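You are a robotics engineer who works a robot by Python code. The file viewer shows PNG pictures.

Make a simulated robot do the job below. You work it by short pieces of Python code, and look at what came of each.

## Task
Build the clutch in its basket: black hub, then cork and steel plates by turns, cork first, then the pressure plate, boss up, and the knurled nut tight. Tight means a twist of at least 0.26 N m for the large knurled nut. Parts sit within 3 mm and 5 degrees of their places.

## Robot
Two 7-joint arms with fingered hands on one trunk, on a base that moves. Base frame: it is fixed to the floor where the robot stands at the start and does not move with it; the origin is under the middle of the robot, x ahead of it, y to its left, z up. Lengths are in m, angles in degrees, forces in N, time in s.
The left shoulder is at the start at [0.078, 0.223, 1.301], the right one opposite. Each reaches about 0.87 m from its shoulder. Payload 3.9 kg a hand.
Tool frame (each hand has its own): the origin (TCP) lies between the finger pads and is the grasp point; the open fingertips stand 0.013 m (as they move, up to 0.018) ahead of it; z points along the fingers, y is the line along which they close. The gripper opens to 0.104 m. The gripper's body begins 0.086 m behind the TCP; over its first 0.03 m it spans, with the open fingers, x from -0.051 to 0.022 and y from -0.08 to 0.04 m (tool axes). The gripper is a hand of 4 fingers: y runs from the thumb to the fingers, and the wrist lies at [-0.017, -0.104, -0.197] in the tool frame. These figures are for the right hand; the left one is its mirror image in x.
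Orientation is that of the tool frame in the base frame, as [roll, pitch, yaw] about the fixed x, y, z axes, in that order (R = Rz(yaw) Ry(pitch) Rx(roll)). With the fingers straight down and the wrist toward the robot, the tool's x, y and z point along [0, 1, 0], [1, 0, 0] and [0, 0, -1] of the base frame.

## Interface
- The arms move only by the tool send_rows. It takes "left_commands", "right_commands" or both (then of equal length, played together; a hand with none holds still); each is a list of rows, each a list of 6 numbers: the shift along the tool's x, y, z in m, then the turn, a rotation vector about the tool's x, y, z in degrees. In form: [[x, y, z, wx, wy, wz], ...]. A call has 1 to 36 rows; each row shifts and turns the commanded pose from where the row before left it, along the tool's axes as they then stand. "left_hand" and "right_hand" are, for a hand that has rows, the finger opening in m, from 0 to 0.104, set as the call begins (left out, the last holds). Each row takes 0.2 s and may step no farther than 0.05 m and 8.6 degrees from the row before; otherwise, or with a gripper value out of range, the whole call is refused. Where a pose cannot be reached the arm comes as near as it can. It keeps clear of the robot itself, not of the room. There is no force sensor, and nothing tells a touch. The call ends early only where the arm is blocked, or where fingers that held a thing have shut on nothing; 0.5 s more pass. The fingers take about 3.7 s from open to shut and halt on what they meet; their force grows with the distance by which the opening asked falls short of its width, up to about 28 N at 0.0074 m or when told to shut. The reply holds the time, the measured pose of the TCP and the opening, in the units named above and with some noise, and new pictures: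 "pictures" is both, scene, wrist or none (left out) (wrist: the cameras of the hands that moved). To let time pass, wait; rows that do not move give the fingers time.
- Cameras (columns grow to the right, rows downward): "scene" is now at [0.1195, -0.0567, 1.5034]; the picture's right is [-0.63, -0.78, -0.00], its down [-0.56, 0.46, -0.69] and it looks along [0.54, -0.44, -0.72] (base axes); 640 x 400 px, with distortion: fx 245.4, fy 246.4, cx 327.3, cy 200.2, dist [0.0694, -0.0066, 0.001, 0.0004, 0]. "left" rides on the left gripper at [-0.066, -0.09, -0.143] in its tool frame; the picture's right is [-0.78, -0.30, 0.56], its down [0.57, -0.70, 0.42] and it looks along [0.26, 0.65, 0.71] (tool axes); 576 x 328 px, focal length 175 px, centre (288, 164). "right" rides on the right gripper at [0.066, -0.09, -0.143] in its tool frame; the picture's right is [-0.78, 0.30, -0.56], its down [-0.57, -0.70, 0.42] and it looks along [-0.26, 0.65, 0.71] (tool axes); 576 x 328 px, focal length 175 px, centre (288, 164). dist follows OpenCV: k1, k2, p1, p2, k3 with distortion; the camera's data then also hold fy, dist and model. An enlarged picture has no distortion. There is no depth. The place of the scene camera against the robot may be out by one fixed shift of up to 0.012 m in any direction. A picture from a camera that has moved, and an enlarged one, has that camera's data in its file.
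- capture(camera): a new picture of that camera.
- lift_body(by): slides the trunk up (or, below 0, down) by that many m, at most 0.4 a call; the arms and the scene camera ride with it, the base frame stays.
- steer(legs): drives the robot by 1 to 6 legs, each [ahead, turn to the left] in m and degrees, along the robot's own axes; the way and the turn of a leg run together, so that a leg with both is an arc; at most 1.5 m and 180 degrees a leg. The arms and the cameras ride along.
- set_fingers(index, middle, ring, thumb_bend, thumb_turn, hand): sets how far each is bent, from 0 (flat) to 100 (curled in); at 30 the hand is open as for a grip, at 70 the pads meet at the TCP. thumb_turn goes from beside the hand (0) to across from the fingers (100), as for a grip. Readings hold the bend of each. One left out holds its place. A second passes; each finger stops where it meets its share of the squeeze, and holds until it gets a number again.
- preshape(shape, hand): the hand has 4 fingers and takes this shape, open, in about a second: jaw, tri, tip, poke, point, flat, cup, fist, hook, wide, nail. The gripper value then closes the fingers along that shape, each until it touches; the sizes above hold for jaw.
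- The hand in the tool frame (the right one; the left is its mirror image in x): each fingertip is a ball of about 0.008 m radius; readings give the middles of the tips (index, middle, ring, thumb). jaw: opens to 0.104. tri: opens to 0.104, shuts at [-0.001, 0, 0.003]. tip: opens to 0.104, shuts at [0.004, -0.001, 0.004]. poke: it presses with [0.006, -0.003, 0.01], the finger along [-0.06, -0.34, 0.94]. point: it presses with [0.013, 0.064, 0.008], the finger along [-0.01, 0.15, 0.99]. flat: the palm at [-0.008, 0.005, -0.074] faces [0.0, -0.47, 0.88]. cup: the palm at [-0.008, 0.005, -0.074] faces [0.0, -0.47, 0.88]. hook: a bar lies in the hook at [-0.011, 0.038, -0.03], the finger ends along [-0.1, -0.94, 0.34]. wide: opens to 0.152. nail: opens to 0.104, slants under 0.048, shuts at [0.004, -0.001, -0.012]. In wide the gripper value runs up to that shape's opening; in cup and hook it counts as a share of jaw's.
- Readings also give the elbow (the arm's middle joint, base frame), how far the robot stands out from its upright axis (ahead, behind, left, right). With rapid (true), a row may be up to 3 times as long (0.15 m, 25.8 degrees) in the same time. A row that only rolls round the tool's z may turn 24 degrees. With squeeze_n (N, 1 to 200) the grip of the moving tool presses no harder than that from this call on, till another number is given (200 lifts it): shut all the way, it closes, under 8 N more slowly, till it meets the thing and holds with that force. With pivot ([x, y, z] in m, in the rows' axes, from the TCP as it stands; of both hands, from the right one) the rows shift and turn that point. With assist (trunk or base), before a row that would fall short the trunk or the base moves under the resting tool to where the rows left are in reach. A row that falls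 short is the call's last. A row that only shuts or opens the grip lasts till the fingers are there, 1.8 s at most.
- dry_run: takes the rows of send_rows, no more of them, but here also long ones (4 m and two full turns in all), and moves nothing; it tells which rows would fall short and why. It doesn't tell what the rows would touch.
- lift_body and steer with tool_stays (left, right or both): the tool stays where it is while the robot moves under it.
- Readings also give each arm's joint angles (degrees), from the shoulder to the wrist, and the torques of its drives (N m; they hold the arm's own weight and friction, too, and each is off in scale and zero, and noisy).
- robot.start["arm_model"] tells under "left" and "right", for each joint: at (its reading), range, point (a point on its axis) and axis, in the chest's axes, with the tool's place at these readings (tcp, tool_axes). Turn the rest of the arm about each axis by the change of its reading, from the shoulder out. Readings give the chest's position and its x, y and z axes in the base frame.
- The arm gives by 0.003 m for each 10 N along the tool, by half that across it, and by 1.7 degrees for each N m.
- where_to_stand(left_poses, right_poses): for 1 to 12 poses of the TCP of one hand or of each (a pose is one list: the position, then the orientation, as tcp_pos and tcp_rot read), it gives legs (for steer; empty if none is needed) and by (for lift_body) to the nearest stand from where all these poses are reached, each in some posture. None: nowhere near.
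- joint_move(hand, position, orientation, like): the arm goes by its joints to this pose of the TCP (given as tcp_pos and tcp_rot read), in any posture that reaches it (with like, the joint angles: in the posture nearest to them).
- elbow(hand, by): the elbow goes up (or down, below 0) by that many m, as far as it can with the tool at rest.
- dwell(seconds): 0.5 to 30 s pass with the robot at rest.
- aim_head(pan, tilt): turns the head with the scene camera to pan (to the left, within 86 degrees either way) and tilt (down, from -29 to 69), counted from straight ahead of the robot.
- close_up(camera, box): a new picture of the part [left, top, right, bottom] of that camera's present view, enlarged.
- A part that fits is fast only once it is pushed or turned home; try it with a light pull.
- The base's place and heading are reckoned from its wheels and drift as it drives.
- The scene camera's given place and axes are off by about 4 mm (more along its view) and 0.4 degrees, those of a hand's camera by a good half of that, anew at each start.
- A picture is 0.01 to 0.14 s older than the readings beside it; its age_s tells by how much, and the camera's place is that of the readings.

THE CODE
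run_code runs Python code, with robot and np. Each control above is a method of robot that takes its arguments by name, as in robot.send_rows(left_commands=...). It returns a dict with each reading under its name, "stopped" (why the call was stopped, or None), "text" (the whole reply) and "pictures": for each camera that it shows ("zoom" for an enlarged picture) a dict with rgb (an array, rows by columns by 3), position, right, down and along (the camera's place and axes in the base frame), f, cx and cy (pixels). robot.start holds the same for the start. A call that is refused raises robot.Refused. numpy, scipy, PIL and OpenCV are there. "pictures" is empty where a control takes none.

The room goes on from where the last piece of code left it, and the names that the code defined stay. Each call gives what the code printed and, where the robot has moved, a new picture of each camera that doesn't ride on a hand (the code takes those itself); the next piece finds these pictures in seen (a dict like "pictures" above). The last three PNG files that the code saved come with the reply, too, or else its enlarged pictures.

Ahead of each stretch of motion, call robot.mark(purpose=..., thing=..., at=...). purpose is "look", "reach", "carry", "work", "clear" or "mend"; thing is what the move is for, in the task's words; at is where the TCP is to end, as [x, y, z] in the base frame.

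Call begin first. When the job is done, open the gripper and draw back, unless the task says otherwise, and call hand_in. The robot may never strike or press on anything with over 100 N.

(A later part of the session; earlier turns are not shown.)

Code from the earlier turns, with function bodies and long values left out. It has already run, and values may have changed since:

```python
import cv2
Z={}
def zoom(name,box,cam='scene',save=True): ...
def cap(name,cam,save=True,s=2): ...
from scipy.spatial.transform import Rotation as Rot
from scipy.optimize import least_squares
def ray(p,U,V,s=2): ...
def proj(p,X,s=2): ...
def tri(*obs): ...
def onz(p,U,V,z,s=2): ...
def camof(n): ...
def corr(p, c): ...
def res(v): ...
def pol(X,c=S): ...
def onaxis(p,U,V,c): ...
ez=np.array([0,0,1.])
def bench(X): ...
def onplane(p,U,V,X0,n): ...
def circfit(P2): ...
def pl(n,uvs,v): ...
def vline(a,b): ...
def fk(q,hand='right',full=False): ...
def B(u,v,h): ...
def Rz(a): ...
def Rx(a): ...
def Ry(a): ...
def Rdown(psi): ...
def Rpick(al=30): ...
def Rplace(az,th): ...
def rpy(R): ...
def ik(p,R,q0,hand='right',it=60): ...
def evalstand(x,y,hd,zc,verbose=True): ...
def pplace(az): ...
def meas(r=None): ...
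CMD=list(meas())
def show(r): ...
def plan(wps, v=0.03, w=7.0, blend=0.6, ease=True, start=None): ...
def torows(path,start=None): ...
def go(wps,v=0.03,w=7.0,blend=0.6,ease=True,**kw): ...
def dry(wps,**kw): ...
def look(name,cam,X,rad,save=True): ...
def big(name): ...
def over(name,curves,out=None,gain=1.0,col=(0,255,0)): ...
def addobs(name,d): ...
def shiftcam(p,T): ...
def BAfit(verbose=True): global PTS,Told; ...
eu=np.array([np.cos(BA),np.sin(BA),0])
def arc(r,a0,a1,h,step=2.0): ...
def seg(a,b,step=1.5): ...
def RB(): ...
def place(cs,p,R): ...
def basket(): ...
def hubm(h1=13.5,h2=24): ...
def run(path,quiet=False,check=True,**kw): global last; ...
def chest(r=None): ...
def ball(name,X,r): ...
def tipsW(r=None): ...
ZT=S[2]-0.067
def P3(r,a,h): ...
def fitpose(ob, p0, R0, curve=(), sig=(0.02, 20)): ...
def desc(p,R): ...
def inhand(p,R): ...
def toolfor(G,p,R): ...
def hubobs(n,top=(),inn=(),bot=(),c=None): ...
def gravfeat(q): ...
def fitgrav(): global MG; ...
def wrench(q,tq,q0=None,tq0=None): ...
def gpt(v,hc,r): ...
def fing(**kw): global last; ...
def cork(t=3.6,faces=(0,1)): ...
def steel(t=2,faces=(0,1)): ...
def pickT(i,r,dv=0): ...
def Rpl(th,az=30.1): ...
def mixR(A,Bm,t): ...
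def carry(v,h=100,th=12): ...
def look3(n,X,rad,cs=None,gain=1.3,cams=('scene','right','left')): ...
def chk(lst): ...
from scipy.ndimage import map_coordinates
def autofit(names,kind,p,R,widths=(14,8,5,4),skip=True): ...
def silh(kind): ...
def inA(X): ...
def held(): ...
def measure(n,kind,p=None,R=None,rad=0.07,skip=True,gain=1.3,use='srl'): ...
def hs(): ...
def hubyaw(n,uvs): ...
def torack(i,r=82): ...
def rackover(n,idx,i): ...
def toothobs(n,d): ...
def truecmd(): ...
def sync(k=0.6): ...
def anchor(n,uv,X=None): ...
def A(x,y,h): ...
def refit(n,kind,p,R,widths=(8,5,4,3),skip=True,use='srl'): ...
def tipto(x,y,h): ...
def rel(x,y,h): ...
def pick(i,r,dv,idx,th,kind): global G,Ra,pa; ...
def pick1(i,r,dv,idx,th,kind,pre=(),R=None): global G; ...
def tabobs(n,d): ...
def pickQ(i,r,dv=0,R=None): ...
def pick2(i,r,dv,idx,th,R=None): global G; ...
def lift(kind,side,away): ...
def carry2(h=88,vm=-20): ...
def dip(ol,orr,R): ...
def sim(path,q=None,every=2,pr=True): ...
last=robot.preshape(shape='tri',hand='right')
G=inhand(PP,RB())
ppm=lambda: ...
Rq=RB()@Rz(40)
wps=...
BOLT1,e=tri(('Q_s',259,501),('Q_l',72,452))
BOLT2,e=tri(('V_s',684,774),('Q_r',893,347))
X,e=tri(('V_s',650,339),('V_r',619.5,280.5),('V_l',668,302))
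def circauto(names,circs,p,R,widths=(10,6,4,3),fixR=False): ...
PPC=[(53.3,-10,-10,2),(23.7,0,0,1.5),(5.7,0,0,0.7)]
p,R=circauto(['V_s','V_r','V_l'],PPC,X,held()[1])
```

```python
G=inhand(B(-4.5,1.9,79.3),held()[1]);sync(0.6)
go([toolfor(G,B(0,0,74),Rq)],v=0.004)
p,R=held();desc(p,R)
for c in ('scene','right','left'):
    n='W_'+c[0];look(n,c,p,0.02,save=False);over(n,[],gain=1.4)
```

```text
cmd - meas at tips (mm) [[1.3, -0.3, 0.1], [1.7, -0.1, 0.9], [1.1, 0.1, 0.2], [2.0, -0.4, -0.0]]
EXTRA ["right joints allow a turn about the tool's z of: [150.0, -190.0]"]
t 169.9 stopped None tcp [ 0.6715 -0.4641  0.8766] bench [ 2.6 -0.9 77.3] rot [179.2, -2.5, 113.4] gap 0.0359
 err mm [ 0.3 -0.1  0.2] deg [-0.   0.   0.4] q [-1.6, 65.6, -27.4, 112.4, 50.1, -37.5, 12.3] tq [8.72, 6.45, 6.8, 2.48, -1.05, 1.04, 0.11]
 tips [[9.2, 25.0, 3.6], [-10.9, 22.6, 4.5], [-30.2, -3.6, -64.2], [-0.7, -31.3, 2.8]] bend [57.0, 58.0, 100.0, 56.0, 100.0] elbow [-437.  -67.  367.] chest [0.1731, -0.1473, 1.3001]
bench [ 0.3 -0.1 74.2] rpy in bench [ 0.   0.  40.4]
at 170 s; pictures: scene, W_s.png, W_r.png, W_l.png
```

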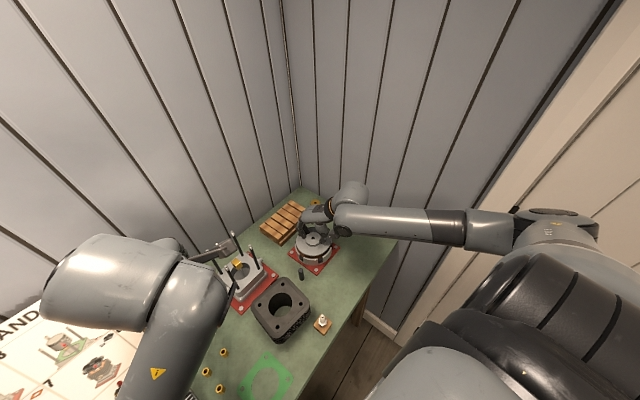

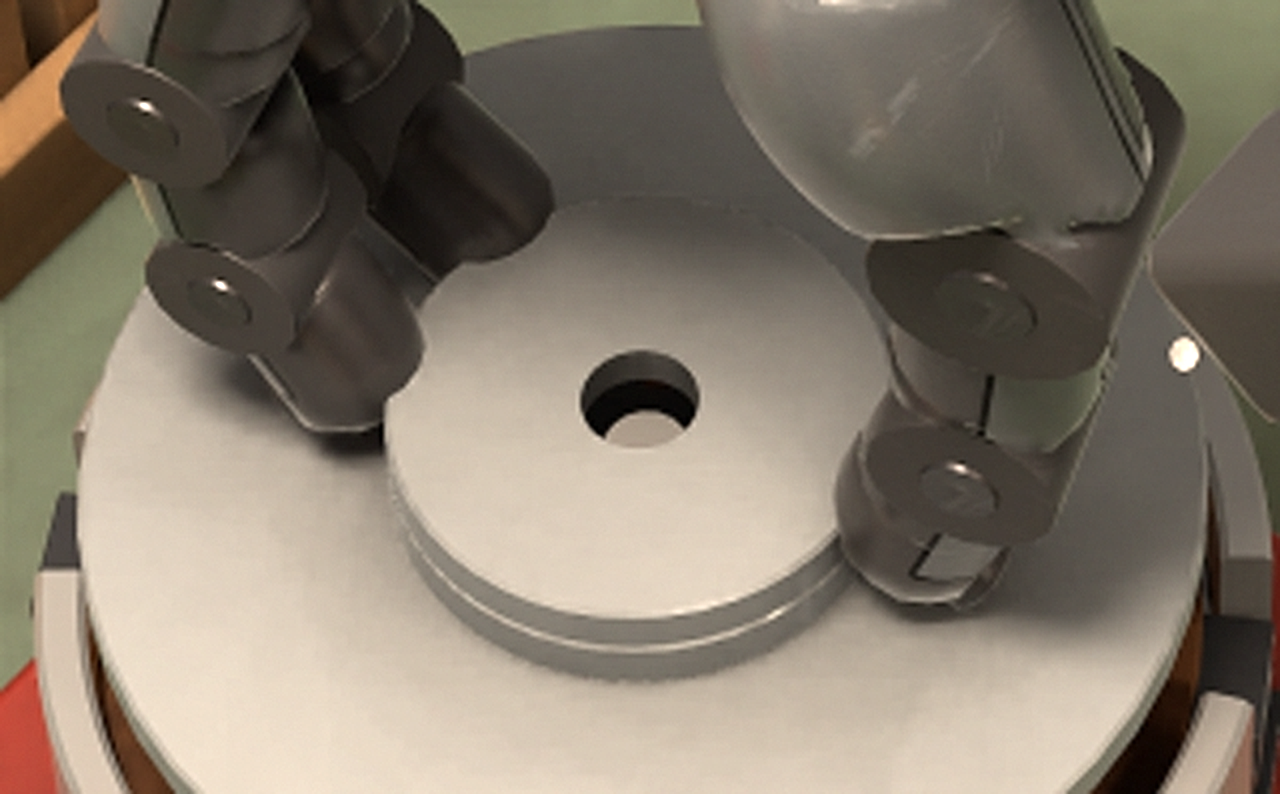

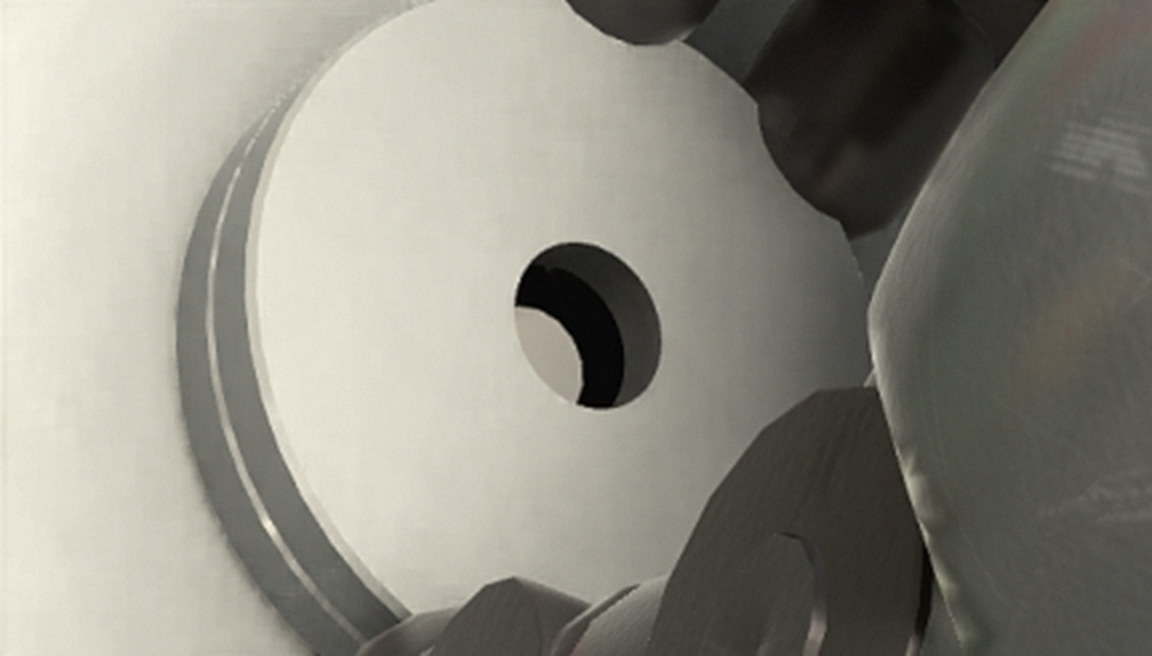

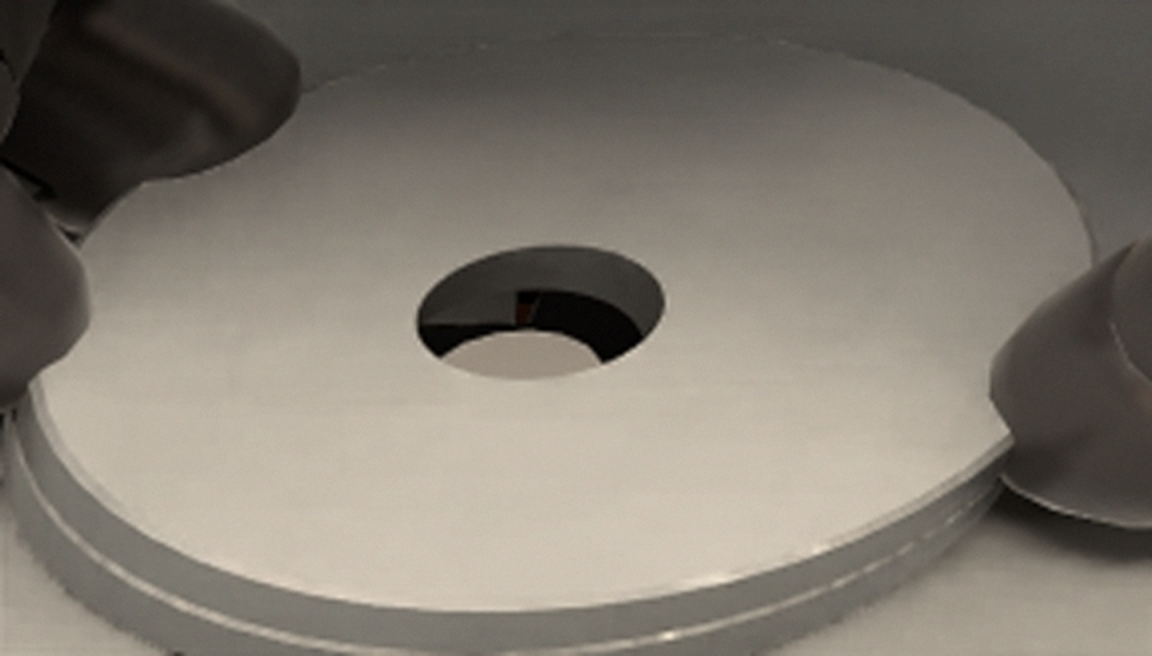

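```python
def circpts(n,uvs,h,r=None):
    P=np.array([bench(onz(n,*uv,ZT+h/1000))[:2] for uv in uvs])
    s=least_squares(lambda v:np.linalg.norm(P-v[:2],axis=1)-(r or v[2]),[0,0,4.0]);return s.x
for n,uvs,hc in(('W_s',[(605,438),(622,415),(646,409),(670,415),(684,430)],(640,398)),('W_r',[(517,306),(548,313),(570,336),(582,368),(578,402)],(588,325.5)),('W_l',[(441,358),(475,338),(530,330),(580,341),(602,362)],(541,312))):
    c=circpts(n,uvs,67,4.0);print(n,c.round(2),circpts(n,uvs,67).round(2));anchor(n,proj(n,B(c[0],c[1],67))[0])
X,e=tri(('W_s',640,398),('W_r',588,325.5),('W_l',541,312));print(bench(X),e)
```

```text
W_s [ 0.57 -1.13  4.  ] [ 0.67 -1.23  3.89]
W_s shift [ 0.2  0.9 -0.6]
W_r [ 0.26 -0.78  4.  ] [ 0.08 -0.72  4.15]
W_r shift [ 0.3  0.7 -0.3]
W_l [ 1.59 -1.6   4.  ] [ 1.57 -1.55  4.04]
W_l shift [-0.7  1.4 -1. ]
[ 0.0392  0.276  74.5069] [0.0001 0.0001 0.0002]
at 170 s; pictures: none, as the robot has not moved
```

```python
G=inhand(X,held()[1]);sync(0.5)
q0,tq0=last['right_joint angles'],last['right_joint torques']
go([toolfor(G,B(0,0,53.5),Rq)],v=0.0035)
p,R=held();desc(p,R);print(wrench(last['right_joint angles'],last['right_joint torques'],q0,tq0))
look3('V_',p-ez*0.012,0.07,cs=[])
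```

```text
cmd - meas at tips (mm) [[0.2, -0.1, -0.6], [0.5, -0.2, 0.3], [-0.4, 0.0, -0.3], [0.4, -0.2, -0.2]]
EXTRA ["right joints allow a turn about the tool's z of: [220.0, -190.0]"]
t 171.7 stopped None tcp [ 0.6732 -0.4647  0.8573] bench [ 4.2 -1.8 58. ] rot [179.3, -2.5, 112.8] gap 0.0367
 err mm [ 1.7 -0.3  1.7] deg [-0.04  0.09 -0.2 ] q [-0.9, 63.0, -29.2, 109.3, 48.4, -36.5, 11.7] tq [7.57, 6.37, 5.33, 1.68, -0.66, 0.85, -0.02]
 tips [[9.2, 25.0, 3.6], [-10.4, 21.8, 3.9], [-30.2, -3.6, -64.2], [0.2, -31.2, 3.3]] bend [57.0, 59.0, 100.0, 58.0, 100.0] elbow [-434.  -66.  359.] chest [0.1719, -0.1466, 1.3018]
bench [ 1.6 -0.7 55.2] rpy in bench [ 0.   0.1 39.8]
(array([-0.2171,  1.886 ,  3.3758]), array([-0.6998, -0.0014, -0.5622]))
at 172 s; pictures: scene, V_s.png, V_r.png, V_l.png
```

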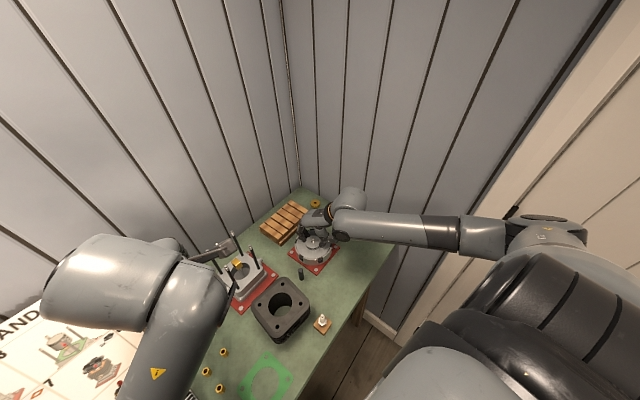

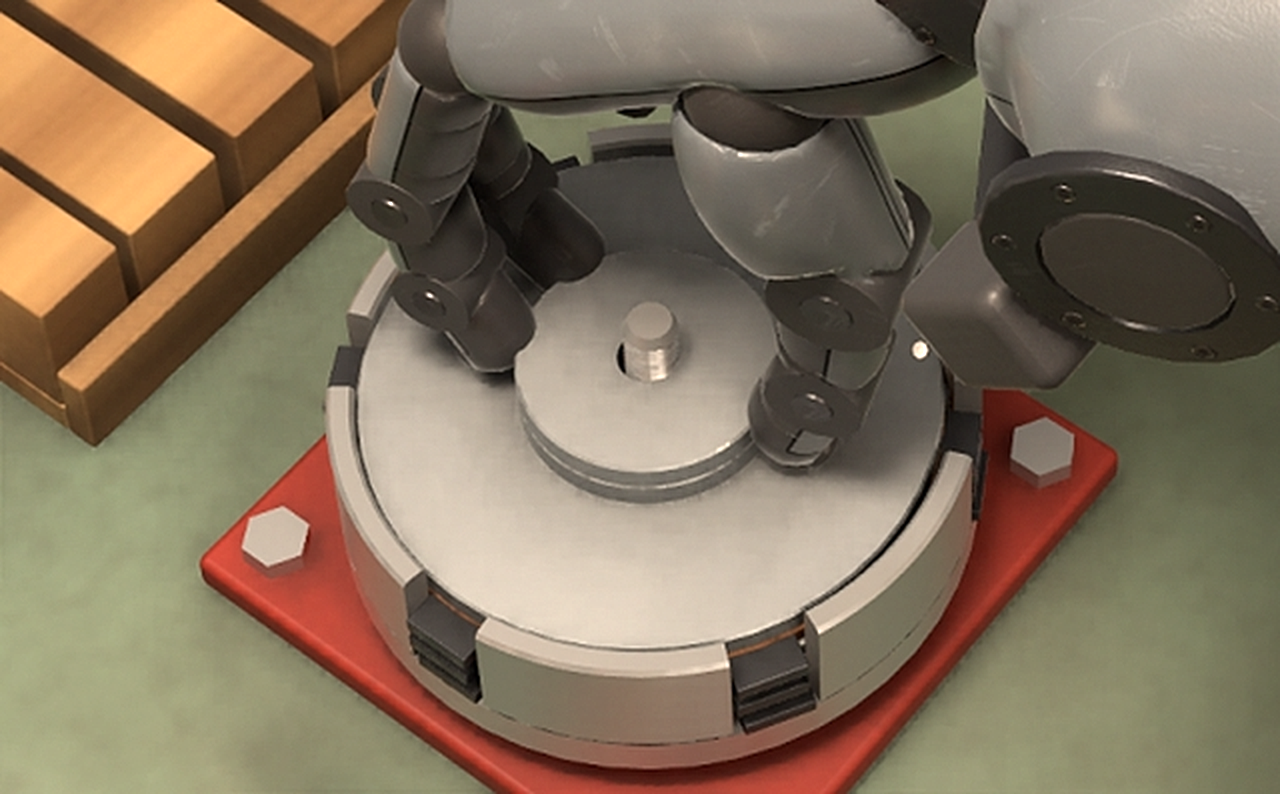

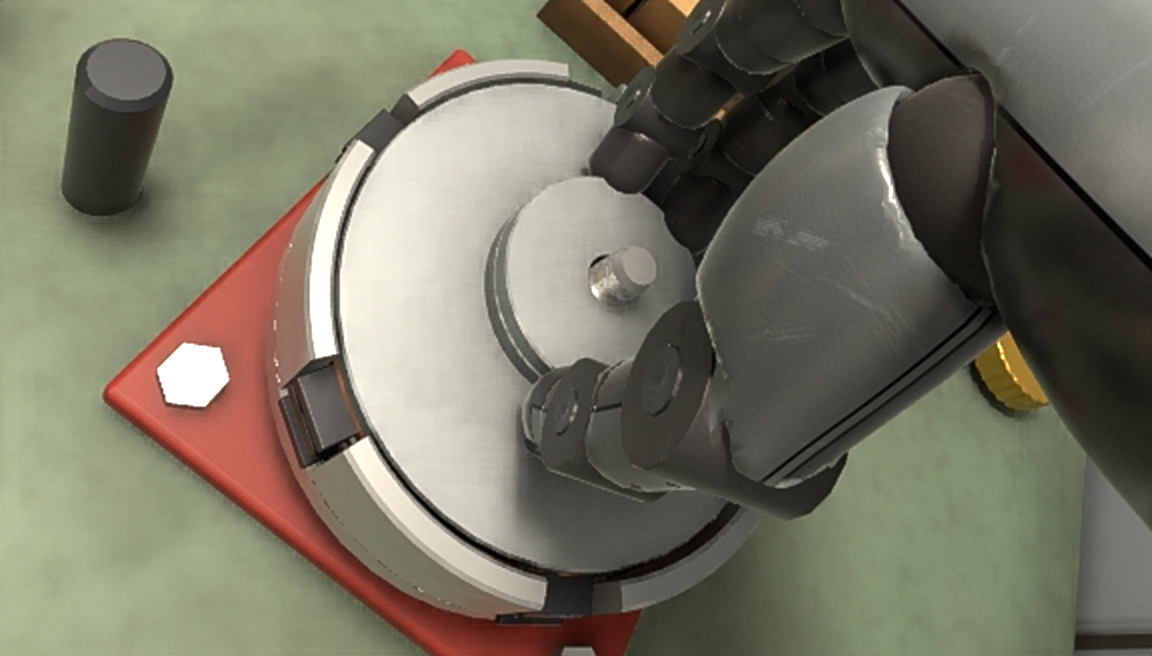

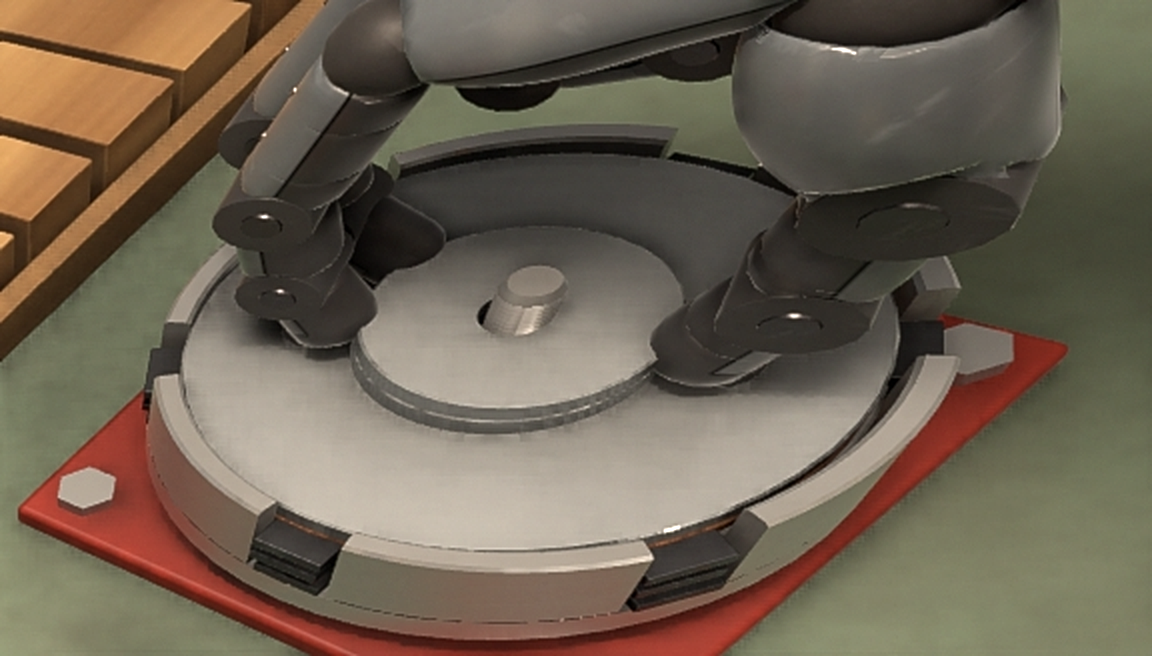

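```python
anchor('V_s',(650,321));anchor('V_r',(639,266.5));anchor('V_l',(536,282))
pp_,Rp_=circauto(['V_s','V_r','V_l'],PPC,B(0.7,0,55),Rq)
NUT=PTS['nut'].copy()
for psi in(-50,-70,-90):
    Rn=Rdown(psi);print('psi',psi)
    wps=[(CMD[0]+ez*0.035,CMD[1]),(B(60,-70,100),mixR(CMD[1],Rn,0.6)),(B(124,-158,55),Rn),(B(126,-162,15),Rn)]
    sim(plan(wps),every=4);dry(wps)
```

```text
V_s shift [ 0.3  0.5 -0.3]
V_r shift [-0.8  0.4 -0.6]
V_l shift [ 0.4  0.2 -0.2]
n 623 med 1.04 bench [ 1.2  0.1 54.8] rpy in bench [-2.  -0.1 40. ]
psi -50
0 tcp [ 3. -1. 64.] wrist [-98. -45. 259.] cam [-98.  41. 209.] elb [-433.  -66.  363.] q [ -1.  64. -29. 110.  49. -36.  12.] 0.0
4 tcp [ 33. -37.  96.] wrist [-74. -44. 292.] cam [-47.  37. 240.] elb [-420.  -59.  349.] q [  2.  60. -26. 108.  35. -46.  35.] 0.0
8 tcp [  83. -101.   84.] wrist [-14. -58. 281.] cam [ 45.   3. 228.] elb [-361.  -38.  319.] q [ 13.  50. -28.  92.  22. -56.  55.] 0.0
12 tcp [ 126. -161.   23.] wrist [ 46. -92. 220.] cam [118. -50. 166.] elb [-279.    0.  308.] q [ 27.  38. -33.  59.  15. -50.  64.] 0.0
13 tcp [ 126. -162.   15.] wrist [ 46. -93. 212.] cam [119. -51. 158.] elb [-275.    4.  307.] q [ 28.  37. -33.  57.  15. -49.  64.] 0.0
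14 rows: every row is in reach
right fingertips at the last pose, as now bent (base frame): [[0.852, -0.602, 0.81], [0.838, -0.617, 0.81], [0.806, -0.616, 0.878], [0.803, -0.576, 0.811]]
psi -70
0 tcp [ 3. -1. 65.] wrist [-98. -45. 259.] cam [-98.  41. 209.] elb [-433.  -66.  364.] q [ -1.  64. -29. 110.  49. -36.  12.] 0.0
4 tcp [ 26. -30.  95.] wrist [-81. -36. 291.] cam [-53.  46. 240.] elb [-427.  -57.  346.] q [  0.  60. -25. 110.  33. -47.  37.] 0.0
8 tcp [ 61. -71.  98.] wrist [-34. -25. 294.] cam [ 28.  34. 242.] elb [-383.  -36.  315.] q [  8.  51. -27. 101.  17. -63.  61.] 0.0
12 tcp [ 114. -144.   61.] wrist [ 53. -57. 258.] cam [135. -35. 205.] elb [-287.   -0.  305.] q [ 25.  38. -30.  70.  10. -68.  78.] 0.0
15 tcp [ 126. -162.   15.] wrist [ 74. -70. 212.] cam [157. -55. 158.] elb [-247.   27.  305.] q [ 32.  31. -32.  50.   7. -60.  82.] 0.0
16 rows: every row is in reach
right fingertips at the last pose, as now bent (base frame): [[0.848, -0.611, 0.81], [0.83, -0.619, 0.81], [0.8, -0.607, 0.878], [0.81, -0.568, 0.811]]
psi -90
0 tcp [ 3. -1. 64.] wrist [-98. -45. 259.] cam [-98.  41. 209.] elb [-433.  -66.  364.] q [ -1.  64. -29. 110.  49. -36.  12.] 0.0
4 tcp [ 22. -24.  94.] wrist [-86. -31. 290.] cam [-58.  51. 239.] elb [-431.  -56.  346.] q [ -1.  60. -25. 111.  32. -47.  37.] 0.0
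8 tcp [ 48. -55.  98.] wrist [-48. -10. 295.] cam [ 14.  49. 243.] elb [-396.  -34.  312.] q [  5.  51. -26. 105.  16. -64.  63.] 0.0
12 tcp [  83. -102.   84.] wrist [ 21. -17. 281.] cam [103.   6. 228.] elb [-327.   -9.  297.] q [ 18.  41. -28.  86.   9. -76.  81.] 0.0
16 tcp [ 123. -157.   44.] wrist [105. -54. 241.] cam [188. -66. 187.] elb [-222.   43.  312.] q [ 36.  27. -27.  47.   3. -75.  95.] 0.0
18 tcp [ 126. -162.   15.] wrist [109. -58. 212.] cam [192. -72. 158.] elb [-199.   61.  320.] q [ 41.  24. -29.  34.   3. -67.  96.] 0.0
19 rows: every row is in reach
right fingertips at the last pose, as now bent (base frame): [[0.841, -0.617, 0.81], [0.821, -0.618, 0.81], [0.797, -0.597, 0.878], [0.82, -0.564, 0.811]]
at 172 s; pictures: scene
```

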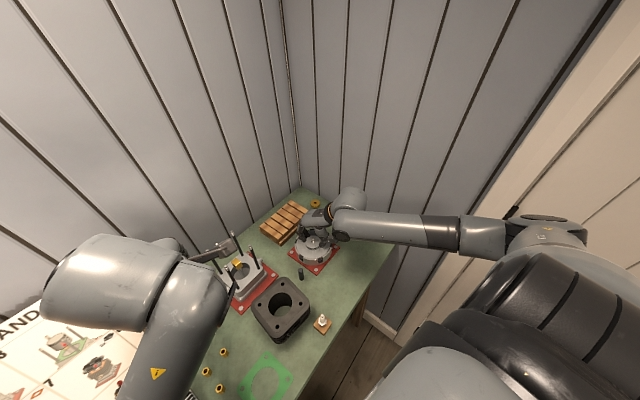

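```python
cs=[np.array([B(u,-220,0) for u in range(0,260,10)]),np.array([B(u,-220,100) for u in range(0,260,10)])]
look3('X_',B(126,-200,50),0.16,cs=cs)
```

```text
at 172 s; pictures: X_s.png, X_r.png, X_l.png
```

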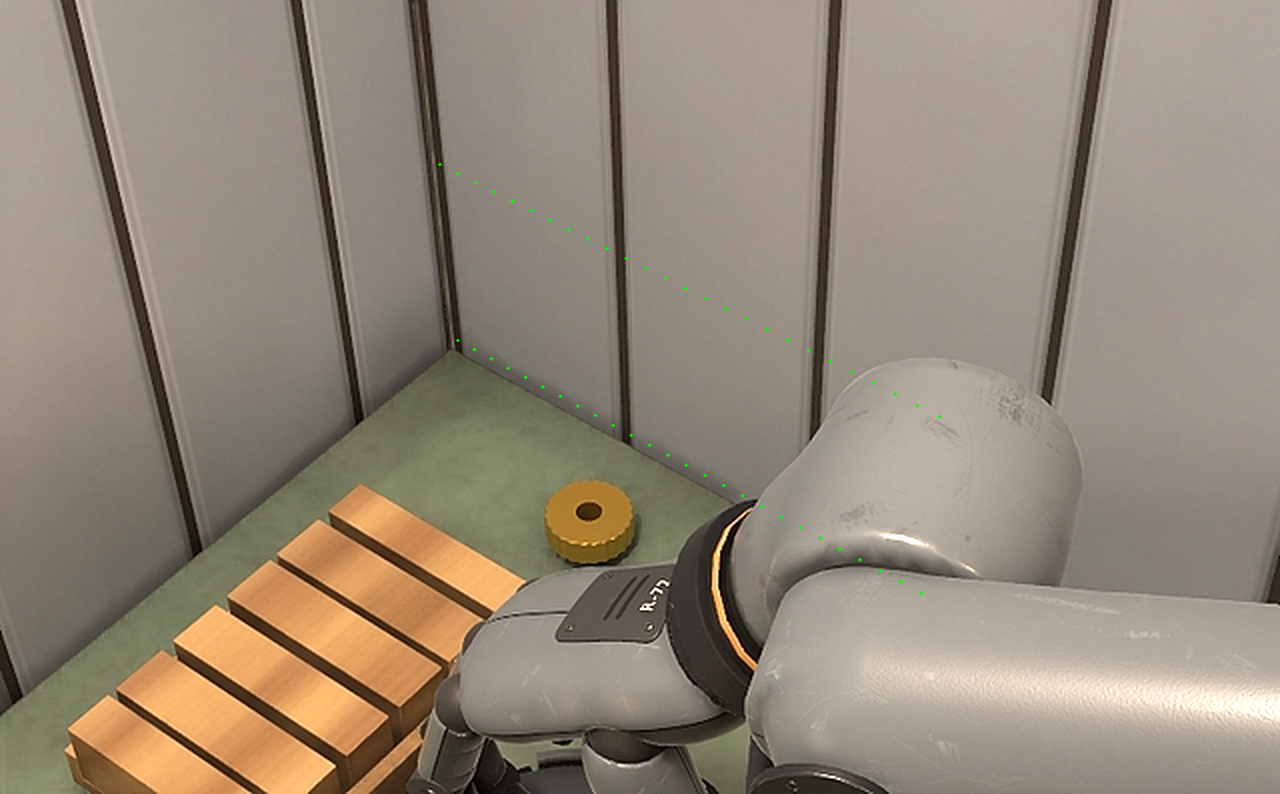

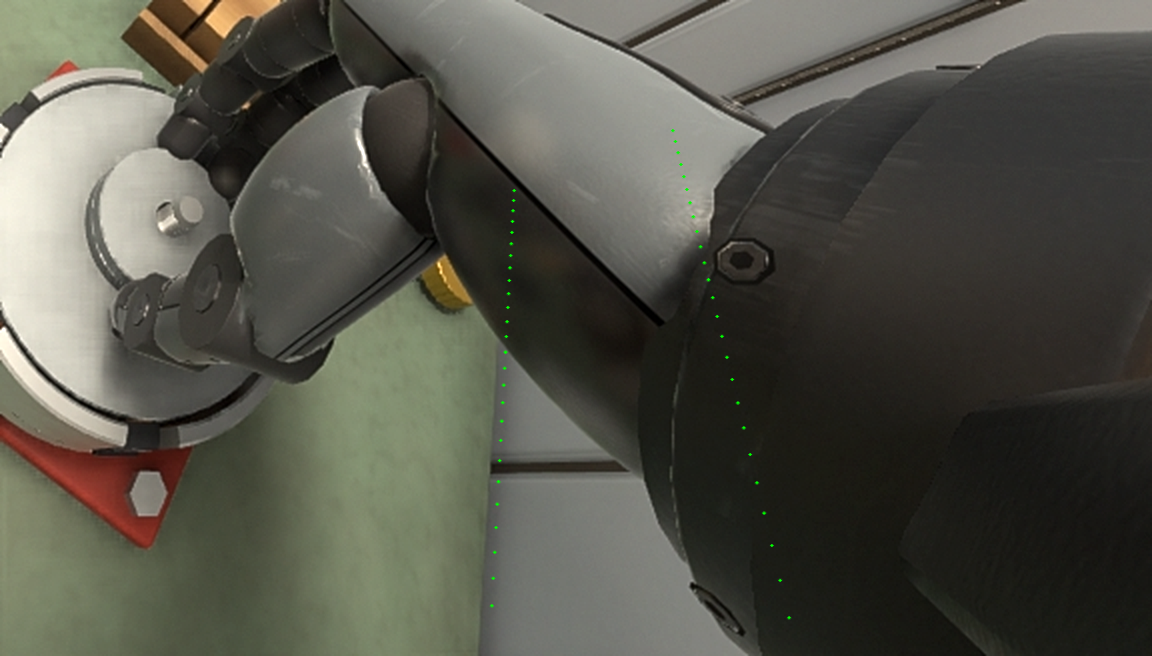

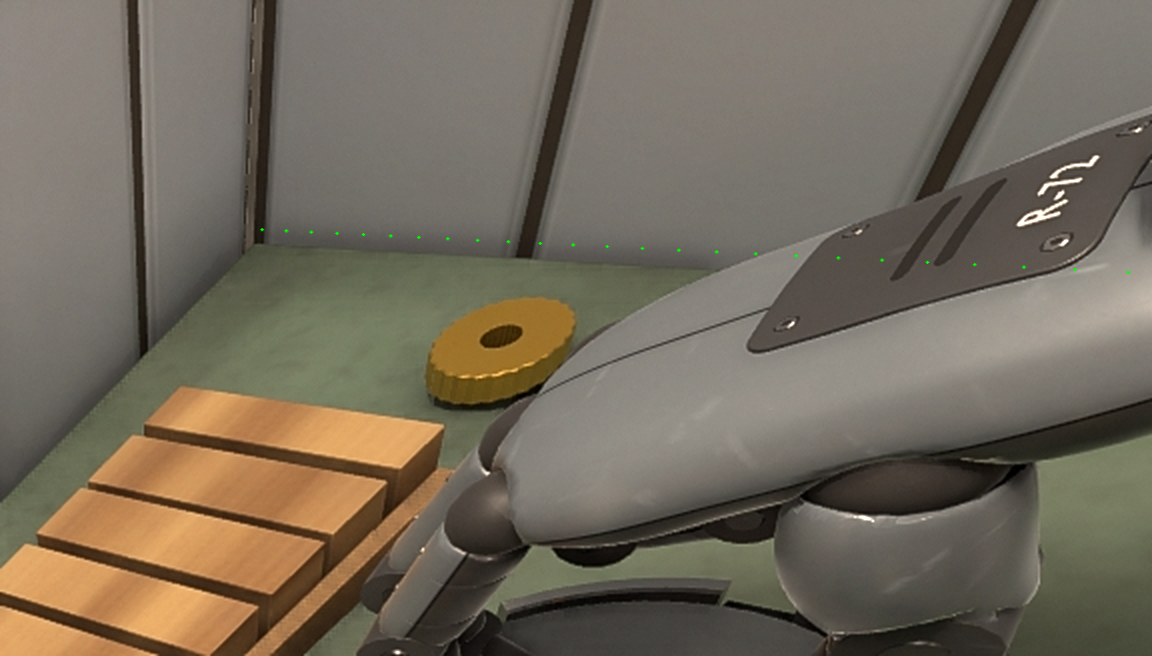

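```python
def vert(*obs):
    Aa=[];b=[]
    for o in obs:
        c,d=ray(*o);n=np.array([-d[1],d[0]]);n/=np.linalg.norm(n);Aa.append(n);b.append(n@c[:2])
    x=np.linalg.lstsq(np.array(Aa),np.array(b),rcond=None)[0];return bench(np.r_[x,ZT]).round(1),((np.array(Aa)@x-b)*1000).round(1)
print(vert(('X_s',626,435),('X_s',612,5),('X_l',525,252),('X_l',581,5)))
print(vert(('X_s',816,425),('X_s',834,5),('X_l',932,190),('X_l',1017,5),('X_r',500,467.5),('X_r',615,466)))
print([bench(onz(*o,ZT)).round(1) for o in(('X_s',626,443),('X_l',524,258),('X_r',490,468))])
X,e=tri(('X_s',589,511.5),('X_l',501,336));print(bench(X),e)
```

```text
(array([ 156.1, -223.5,    0. ]), array([ 0.1, -0.1,  0.2, -0.2]))
(array([  58.4, -223.6,    0. ]), array([ 0.9, -0.4,  0.6, -0.5, -0.4, -0.3]))
[array([ 148.8, -214.8,    0. ]), array([ 150.5, -213.1,    0. ]), array([  52.8, -213.7,    0. ])]
[ 126.3394 -162.8127   15.0298] [0.0001 0.0001]
at 172 s; pictures: none, as the robot has not moved
```

```python
NUT=B(126.2,-162.4,15.5)
Rn=Rot.from_rotvec(np.radians(-4)*eu).as_matrix()@Rdown(-22)@Rx(-1.2)
print('z axis',RB().T@Rn[:,2],[bench(NUT+Rn@np.array(t)/1000).round(1) for t in([8.5,21,5.3],[-11,21,4.3],[0,-24,3.3],[-51,38,-80])])
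wps=[(CMD[0]+ez*0.032,CMD[1],0.02),(B(60,-65,98),mixR(CMD[1],Rn,0.6)),(B(121,-146,52),Rn,0.02)]
sim(plan(wps+[(B(126,-162,15),Rn)]),every=2);dry(wps+[(B(126,-162,15),Rn)])
```

```text
z axis [ 0.0194 -0.0776 -0.9968] [array([ 149. , -162.8,   10.7]), array([ 141.6, -180.7,   12.9]), array([ 104. , -153.7,   11.1]), array([ 140.8, -217.5,  100.3])]
0 tcp [ 3. -1. 61.] wrist [-98. -45. 256.] cam [-99.  41. 206.] elb [-433.  -66.  362.] q [ -1.  64. -29. 110.  49. -36.  12.] 0.0
2 tcp [ 11. -11.  88.] wrist [-92. -48. 282.] cam [-88.  38. 231.] elb [-431.  -71.  372.] q [  0.  66. -28. 112.  48. -39.  17.] 0.0
4 tcp [ 46. -50.  95.] wrist [-63. -57. 290.] cam [-41.  24. 236.] elb [-408.  -63.  353.] q [  5.  61. -27. 105.  38. -44.  28.] 0.0
6 tcp [ 73. -83.  88.] wrist [-36. -70. 282.] cam [ -4.   6. 226.] elb [-382.  -55.  339.] q [ 10.  57. -29.  96.  33. -45.  33.] 0.0
8 tcp [  94. -110.   72.] wrist [-15. -87. 266.] cam [ 23. -14. 209.] elb [-357.  -46.  331.] q [ 15.  53. -31.  87.  31. -44.  34.] 0.0
10 tcp [ 114. -137.   56.] wrist [   7. -103.  249.] cam [ 50. -34. 190.] elb [-328.  -35.  324.] q [ 20.  49. -32.  76.  29. -42.  35.] 0.0
12 tcp [ 125. -159.   22.] wrist [  18. -121.  215.] cam [ 64. -53. 156.] elb [-301.  -20.  318.] q [ 25.  44. -35.  63.  29. -36.  33.] 0.0
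13 tcp [ 126. -162.   15.] wrist [  19. -124.  208.] cam [ 65. -56. 149.] elb [-296.  -17.  317.] q [ 25.  43. -35.  61.  30. -34.  32.] 0.0
14 rows: every row is in reach
right fingertips at the last pose, as now bent (base frame): [[0.853, -0.59, 0.811], [0.847, -0.609, 0.812], [0.816, -0.619, 0.88], [0.797, -0.59, 0.81]]
at 172 s; pictures: scene
```

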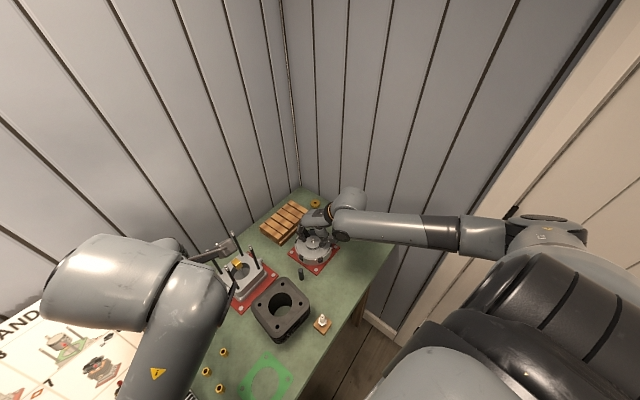

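```python
robot.mark(purpose='clear',thing='pressure plate',at=list(map(float,CMD[0]+ez*0.032)))
run([(CMD[0]+ez*0.0015,CMD[1])],right_hand=0.056)
if last['right_finger_gap']>0.05:
    robot.mark(purpose='reach',thing='knurled nut',at=list(map(float,NUT)))
    go(wps)
    nutm=lambda:[arc(18,0,360,0,3),arc(5.2,0,360,0,2),arc(18,0,360,-12,3)]
    look3('Y_',NUT+ez*0.015,0.075,cs=place(nutm(),NUT,np.eye(3)))
```

```text
EXTRA ["right joints allow a turn about the tool's z of: [220.0, -190.0]"]
t 172.4 stopped None tcp [ 0.672  -0.4641  0.859 ] bench [ 3.1 -1.  59.7] rot [179.3, -2.5, 112.8] gap 0.0414
 err mm [0.5 0.3 1.9] deg [-0.04  0.09 -0.2 ] q [-1.1, 63.3, -29.0, 109.5, 48.5, -36.5, 11.8] tq [7.99, 6.15, 5.98, 2.7, -0.93, 0.66, 0.11]
 tips [[9.4, 26.4, 3.8], [-11.4, 24.8, 4.8], [-30.2, -3.6, -64.2], [0.4, -34.1, 2.8]] bend [55.0, 57.0, 100.0, 54.0, 100.0] elbow [-434.  -64.  357.] chest [0.172, -0.1477, 1.3001]
at 173 s; pictures: scene
```

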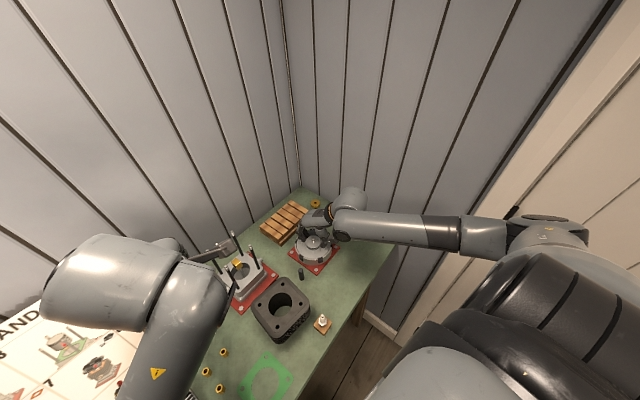

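```python
r=robot.capture(camera='right');print(r.get('right_finger_gap'),r['text'][:200])
if r.get('right_finger_gap',0)>0.05:
    robot.mark(purpose='reach',thing='knurled nut',at=list(map(float,NUT)))
    go(wps)
    nutm=lambda:[arc(18,0,360,0,3),arc(5.2,0,360,0,2),arc(18,0,360,-12,3)]
    look3('Y_',NUT+ez*0.015,0.075,cs=place(nutm(),NUT,np.eye(3)))
else:
    look('Y_r','right',B(0,0,55),0.06)
```

```text
None taken
at 173 s; pictures: Y_r.png
```

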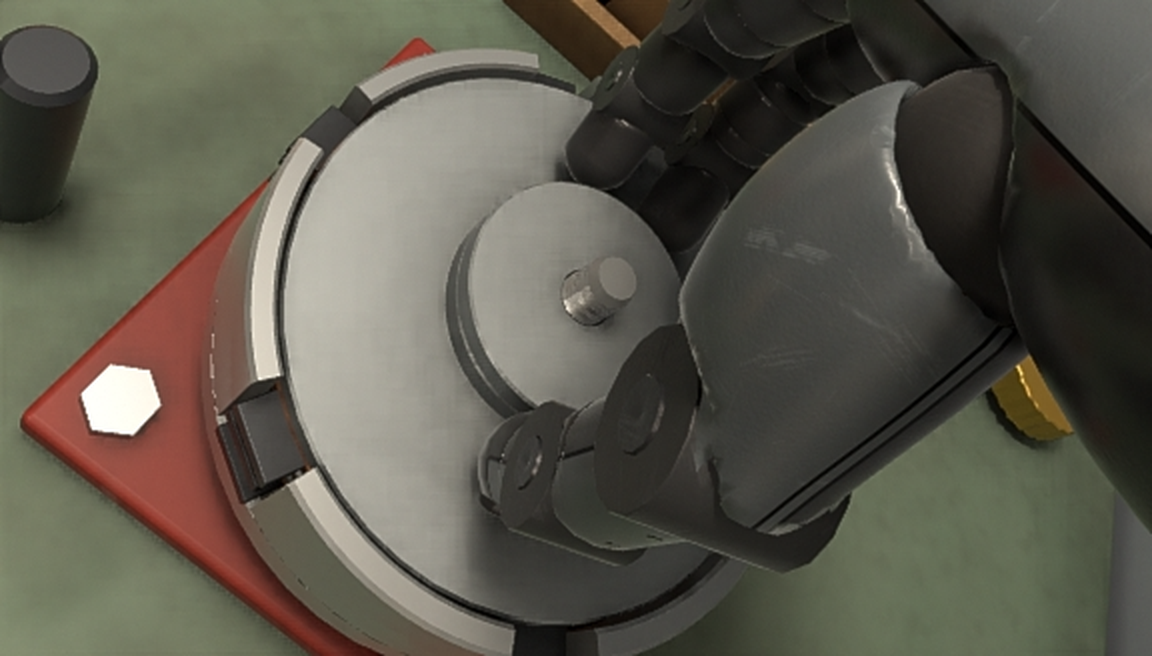

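```python
robot.mark(purpose='reach',thing='knurled nut',at=list(map(float,NUT)))
go(wps)
nutm=lambda:[arc(18,0,360,0,3),arc(5.2,0,360,0,2),arc(18,0,360,-12,3)]
look3('Y_',NUT+ez*0.015,0.075,cs=place(nutm(),NUT,np.eye(3)))
```

```text
EXTRA ["right joints allow a turn about the tool's z of: [90.0, -60.0]"]
t 175.5 stopped None tcp [ 0.8188 -0.5793  0.8505] bench [ 120.8 -145.8   51.2] rot [177.2, 3.6, 80.6] gap 0.0565
 err mm [-0.2  0.2 -0.8] deg [ 0.09 -0.12 -0.12] q [20.4, 45.0, -28.4, 73.2, 26.5, -43.1, 33.0] tq [13.17, 7.23, 5.4, 2.71, -1.18, 0.81, 0.12]
 tips [[9.5, 35.8, 4.1], [-11.2, 35.9, 3.9], [-30.3, -7.6, -54.2], [0.0, -36.7, 2.6]] bend [49.0, 48.0, 95.0, 48.0, 100.0] elbow [-318.  -23.  309.] chest [0.1721, -0.1479, 1.3002]
at 176 s; pictures: scene, Y_s.png, Y_r.png, Y_l.png
```

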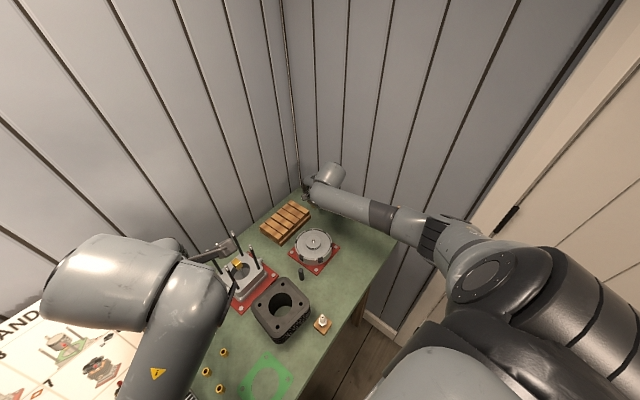

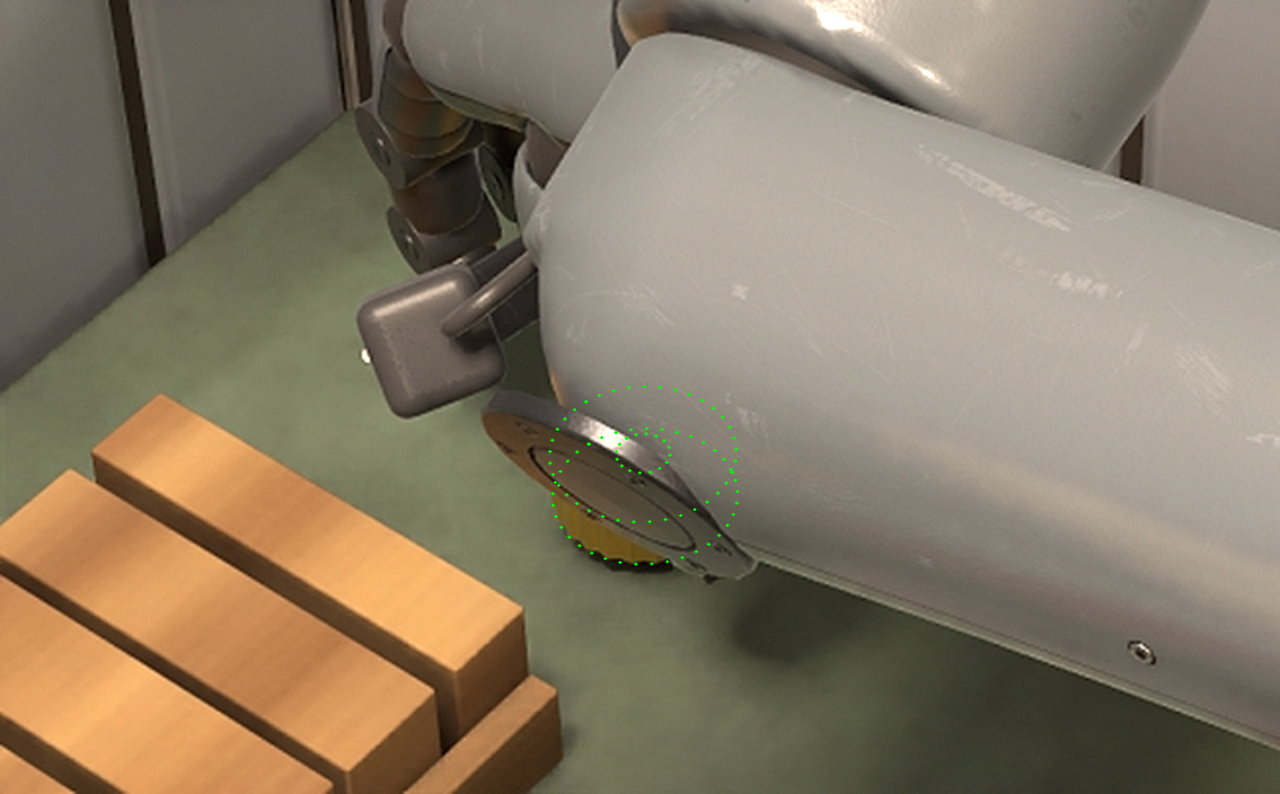

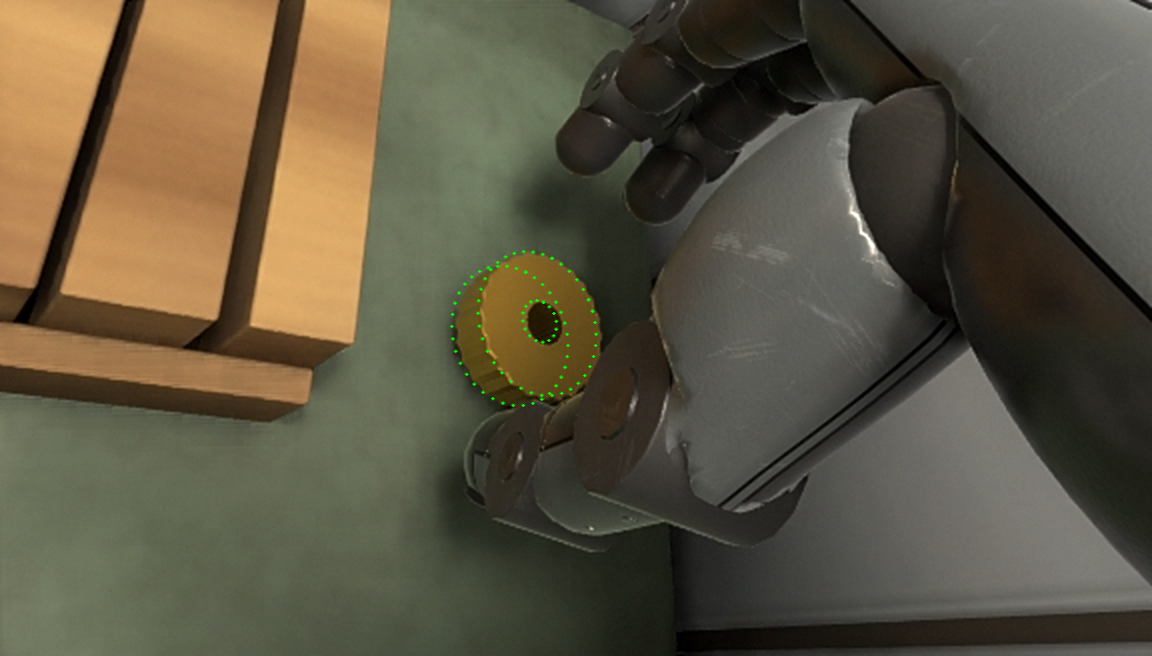

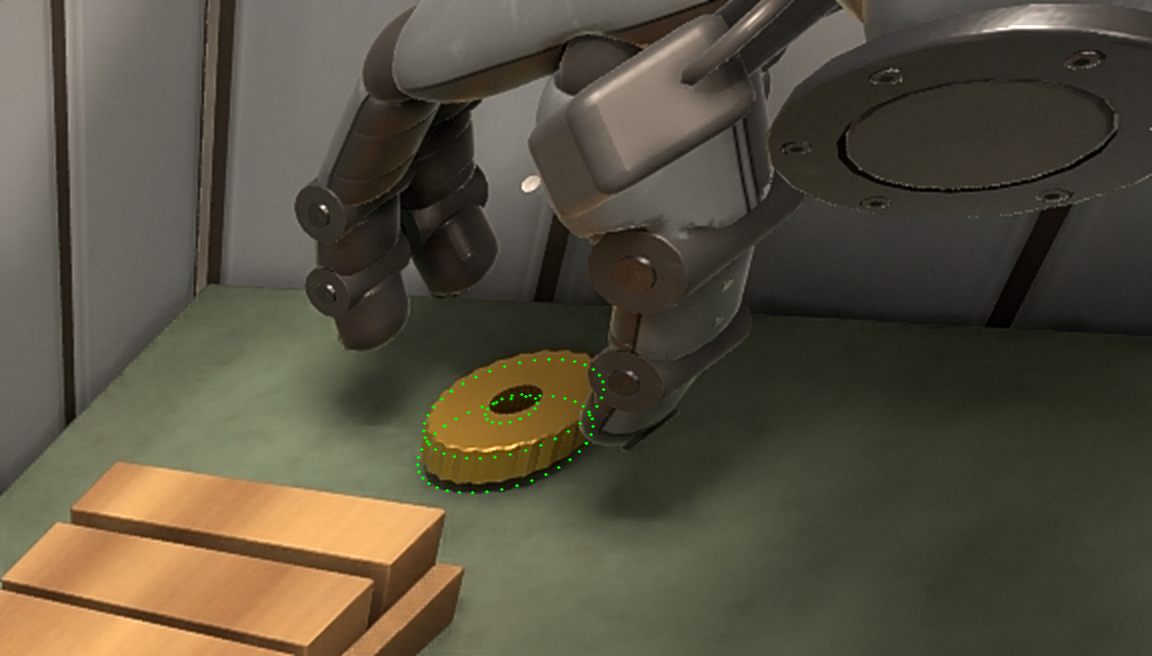

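```python
print(bench(onz('Y_r',544.5,323,ZT+0.0155)).round(1),bench(tri(('Y_r',544.5,323),('Y_l',516,399))[0]))
look3('Z_',B(0,0,42),0.07,cams=('scene','left'))
```

```text
[ 126.  -163.9   15.5] [ 123.3666 -158.5363   22.675 ]
at 176 s; pictures: Z_s.png, Z_l.png
```

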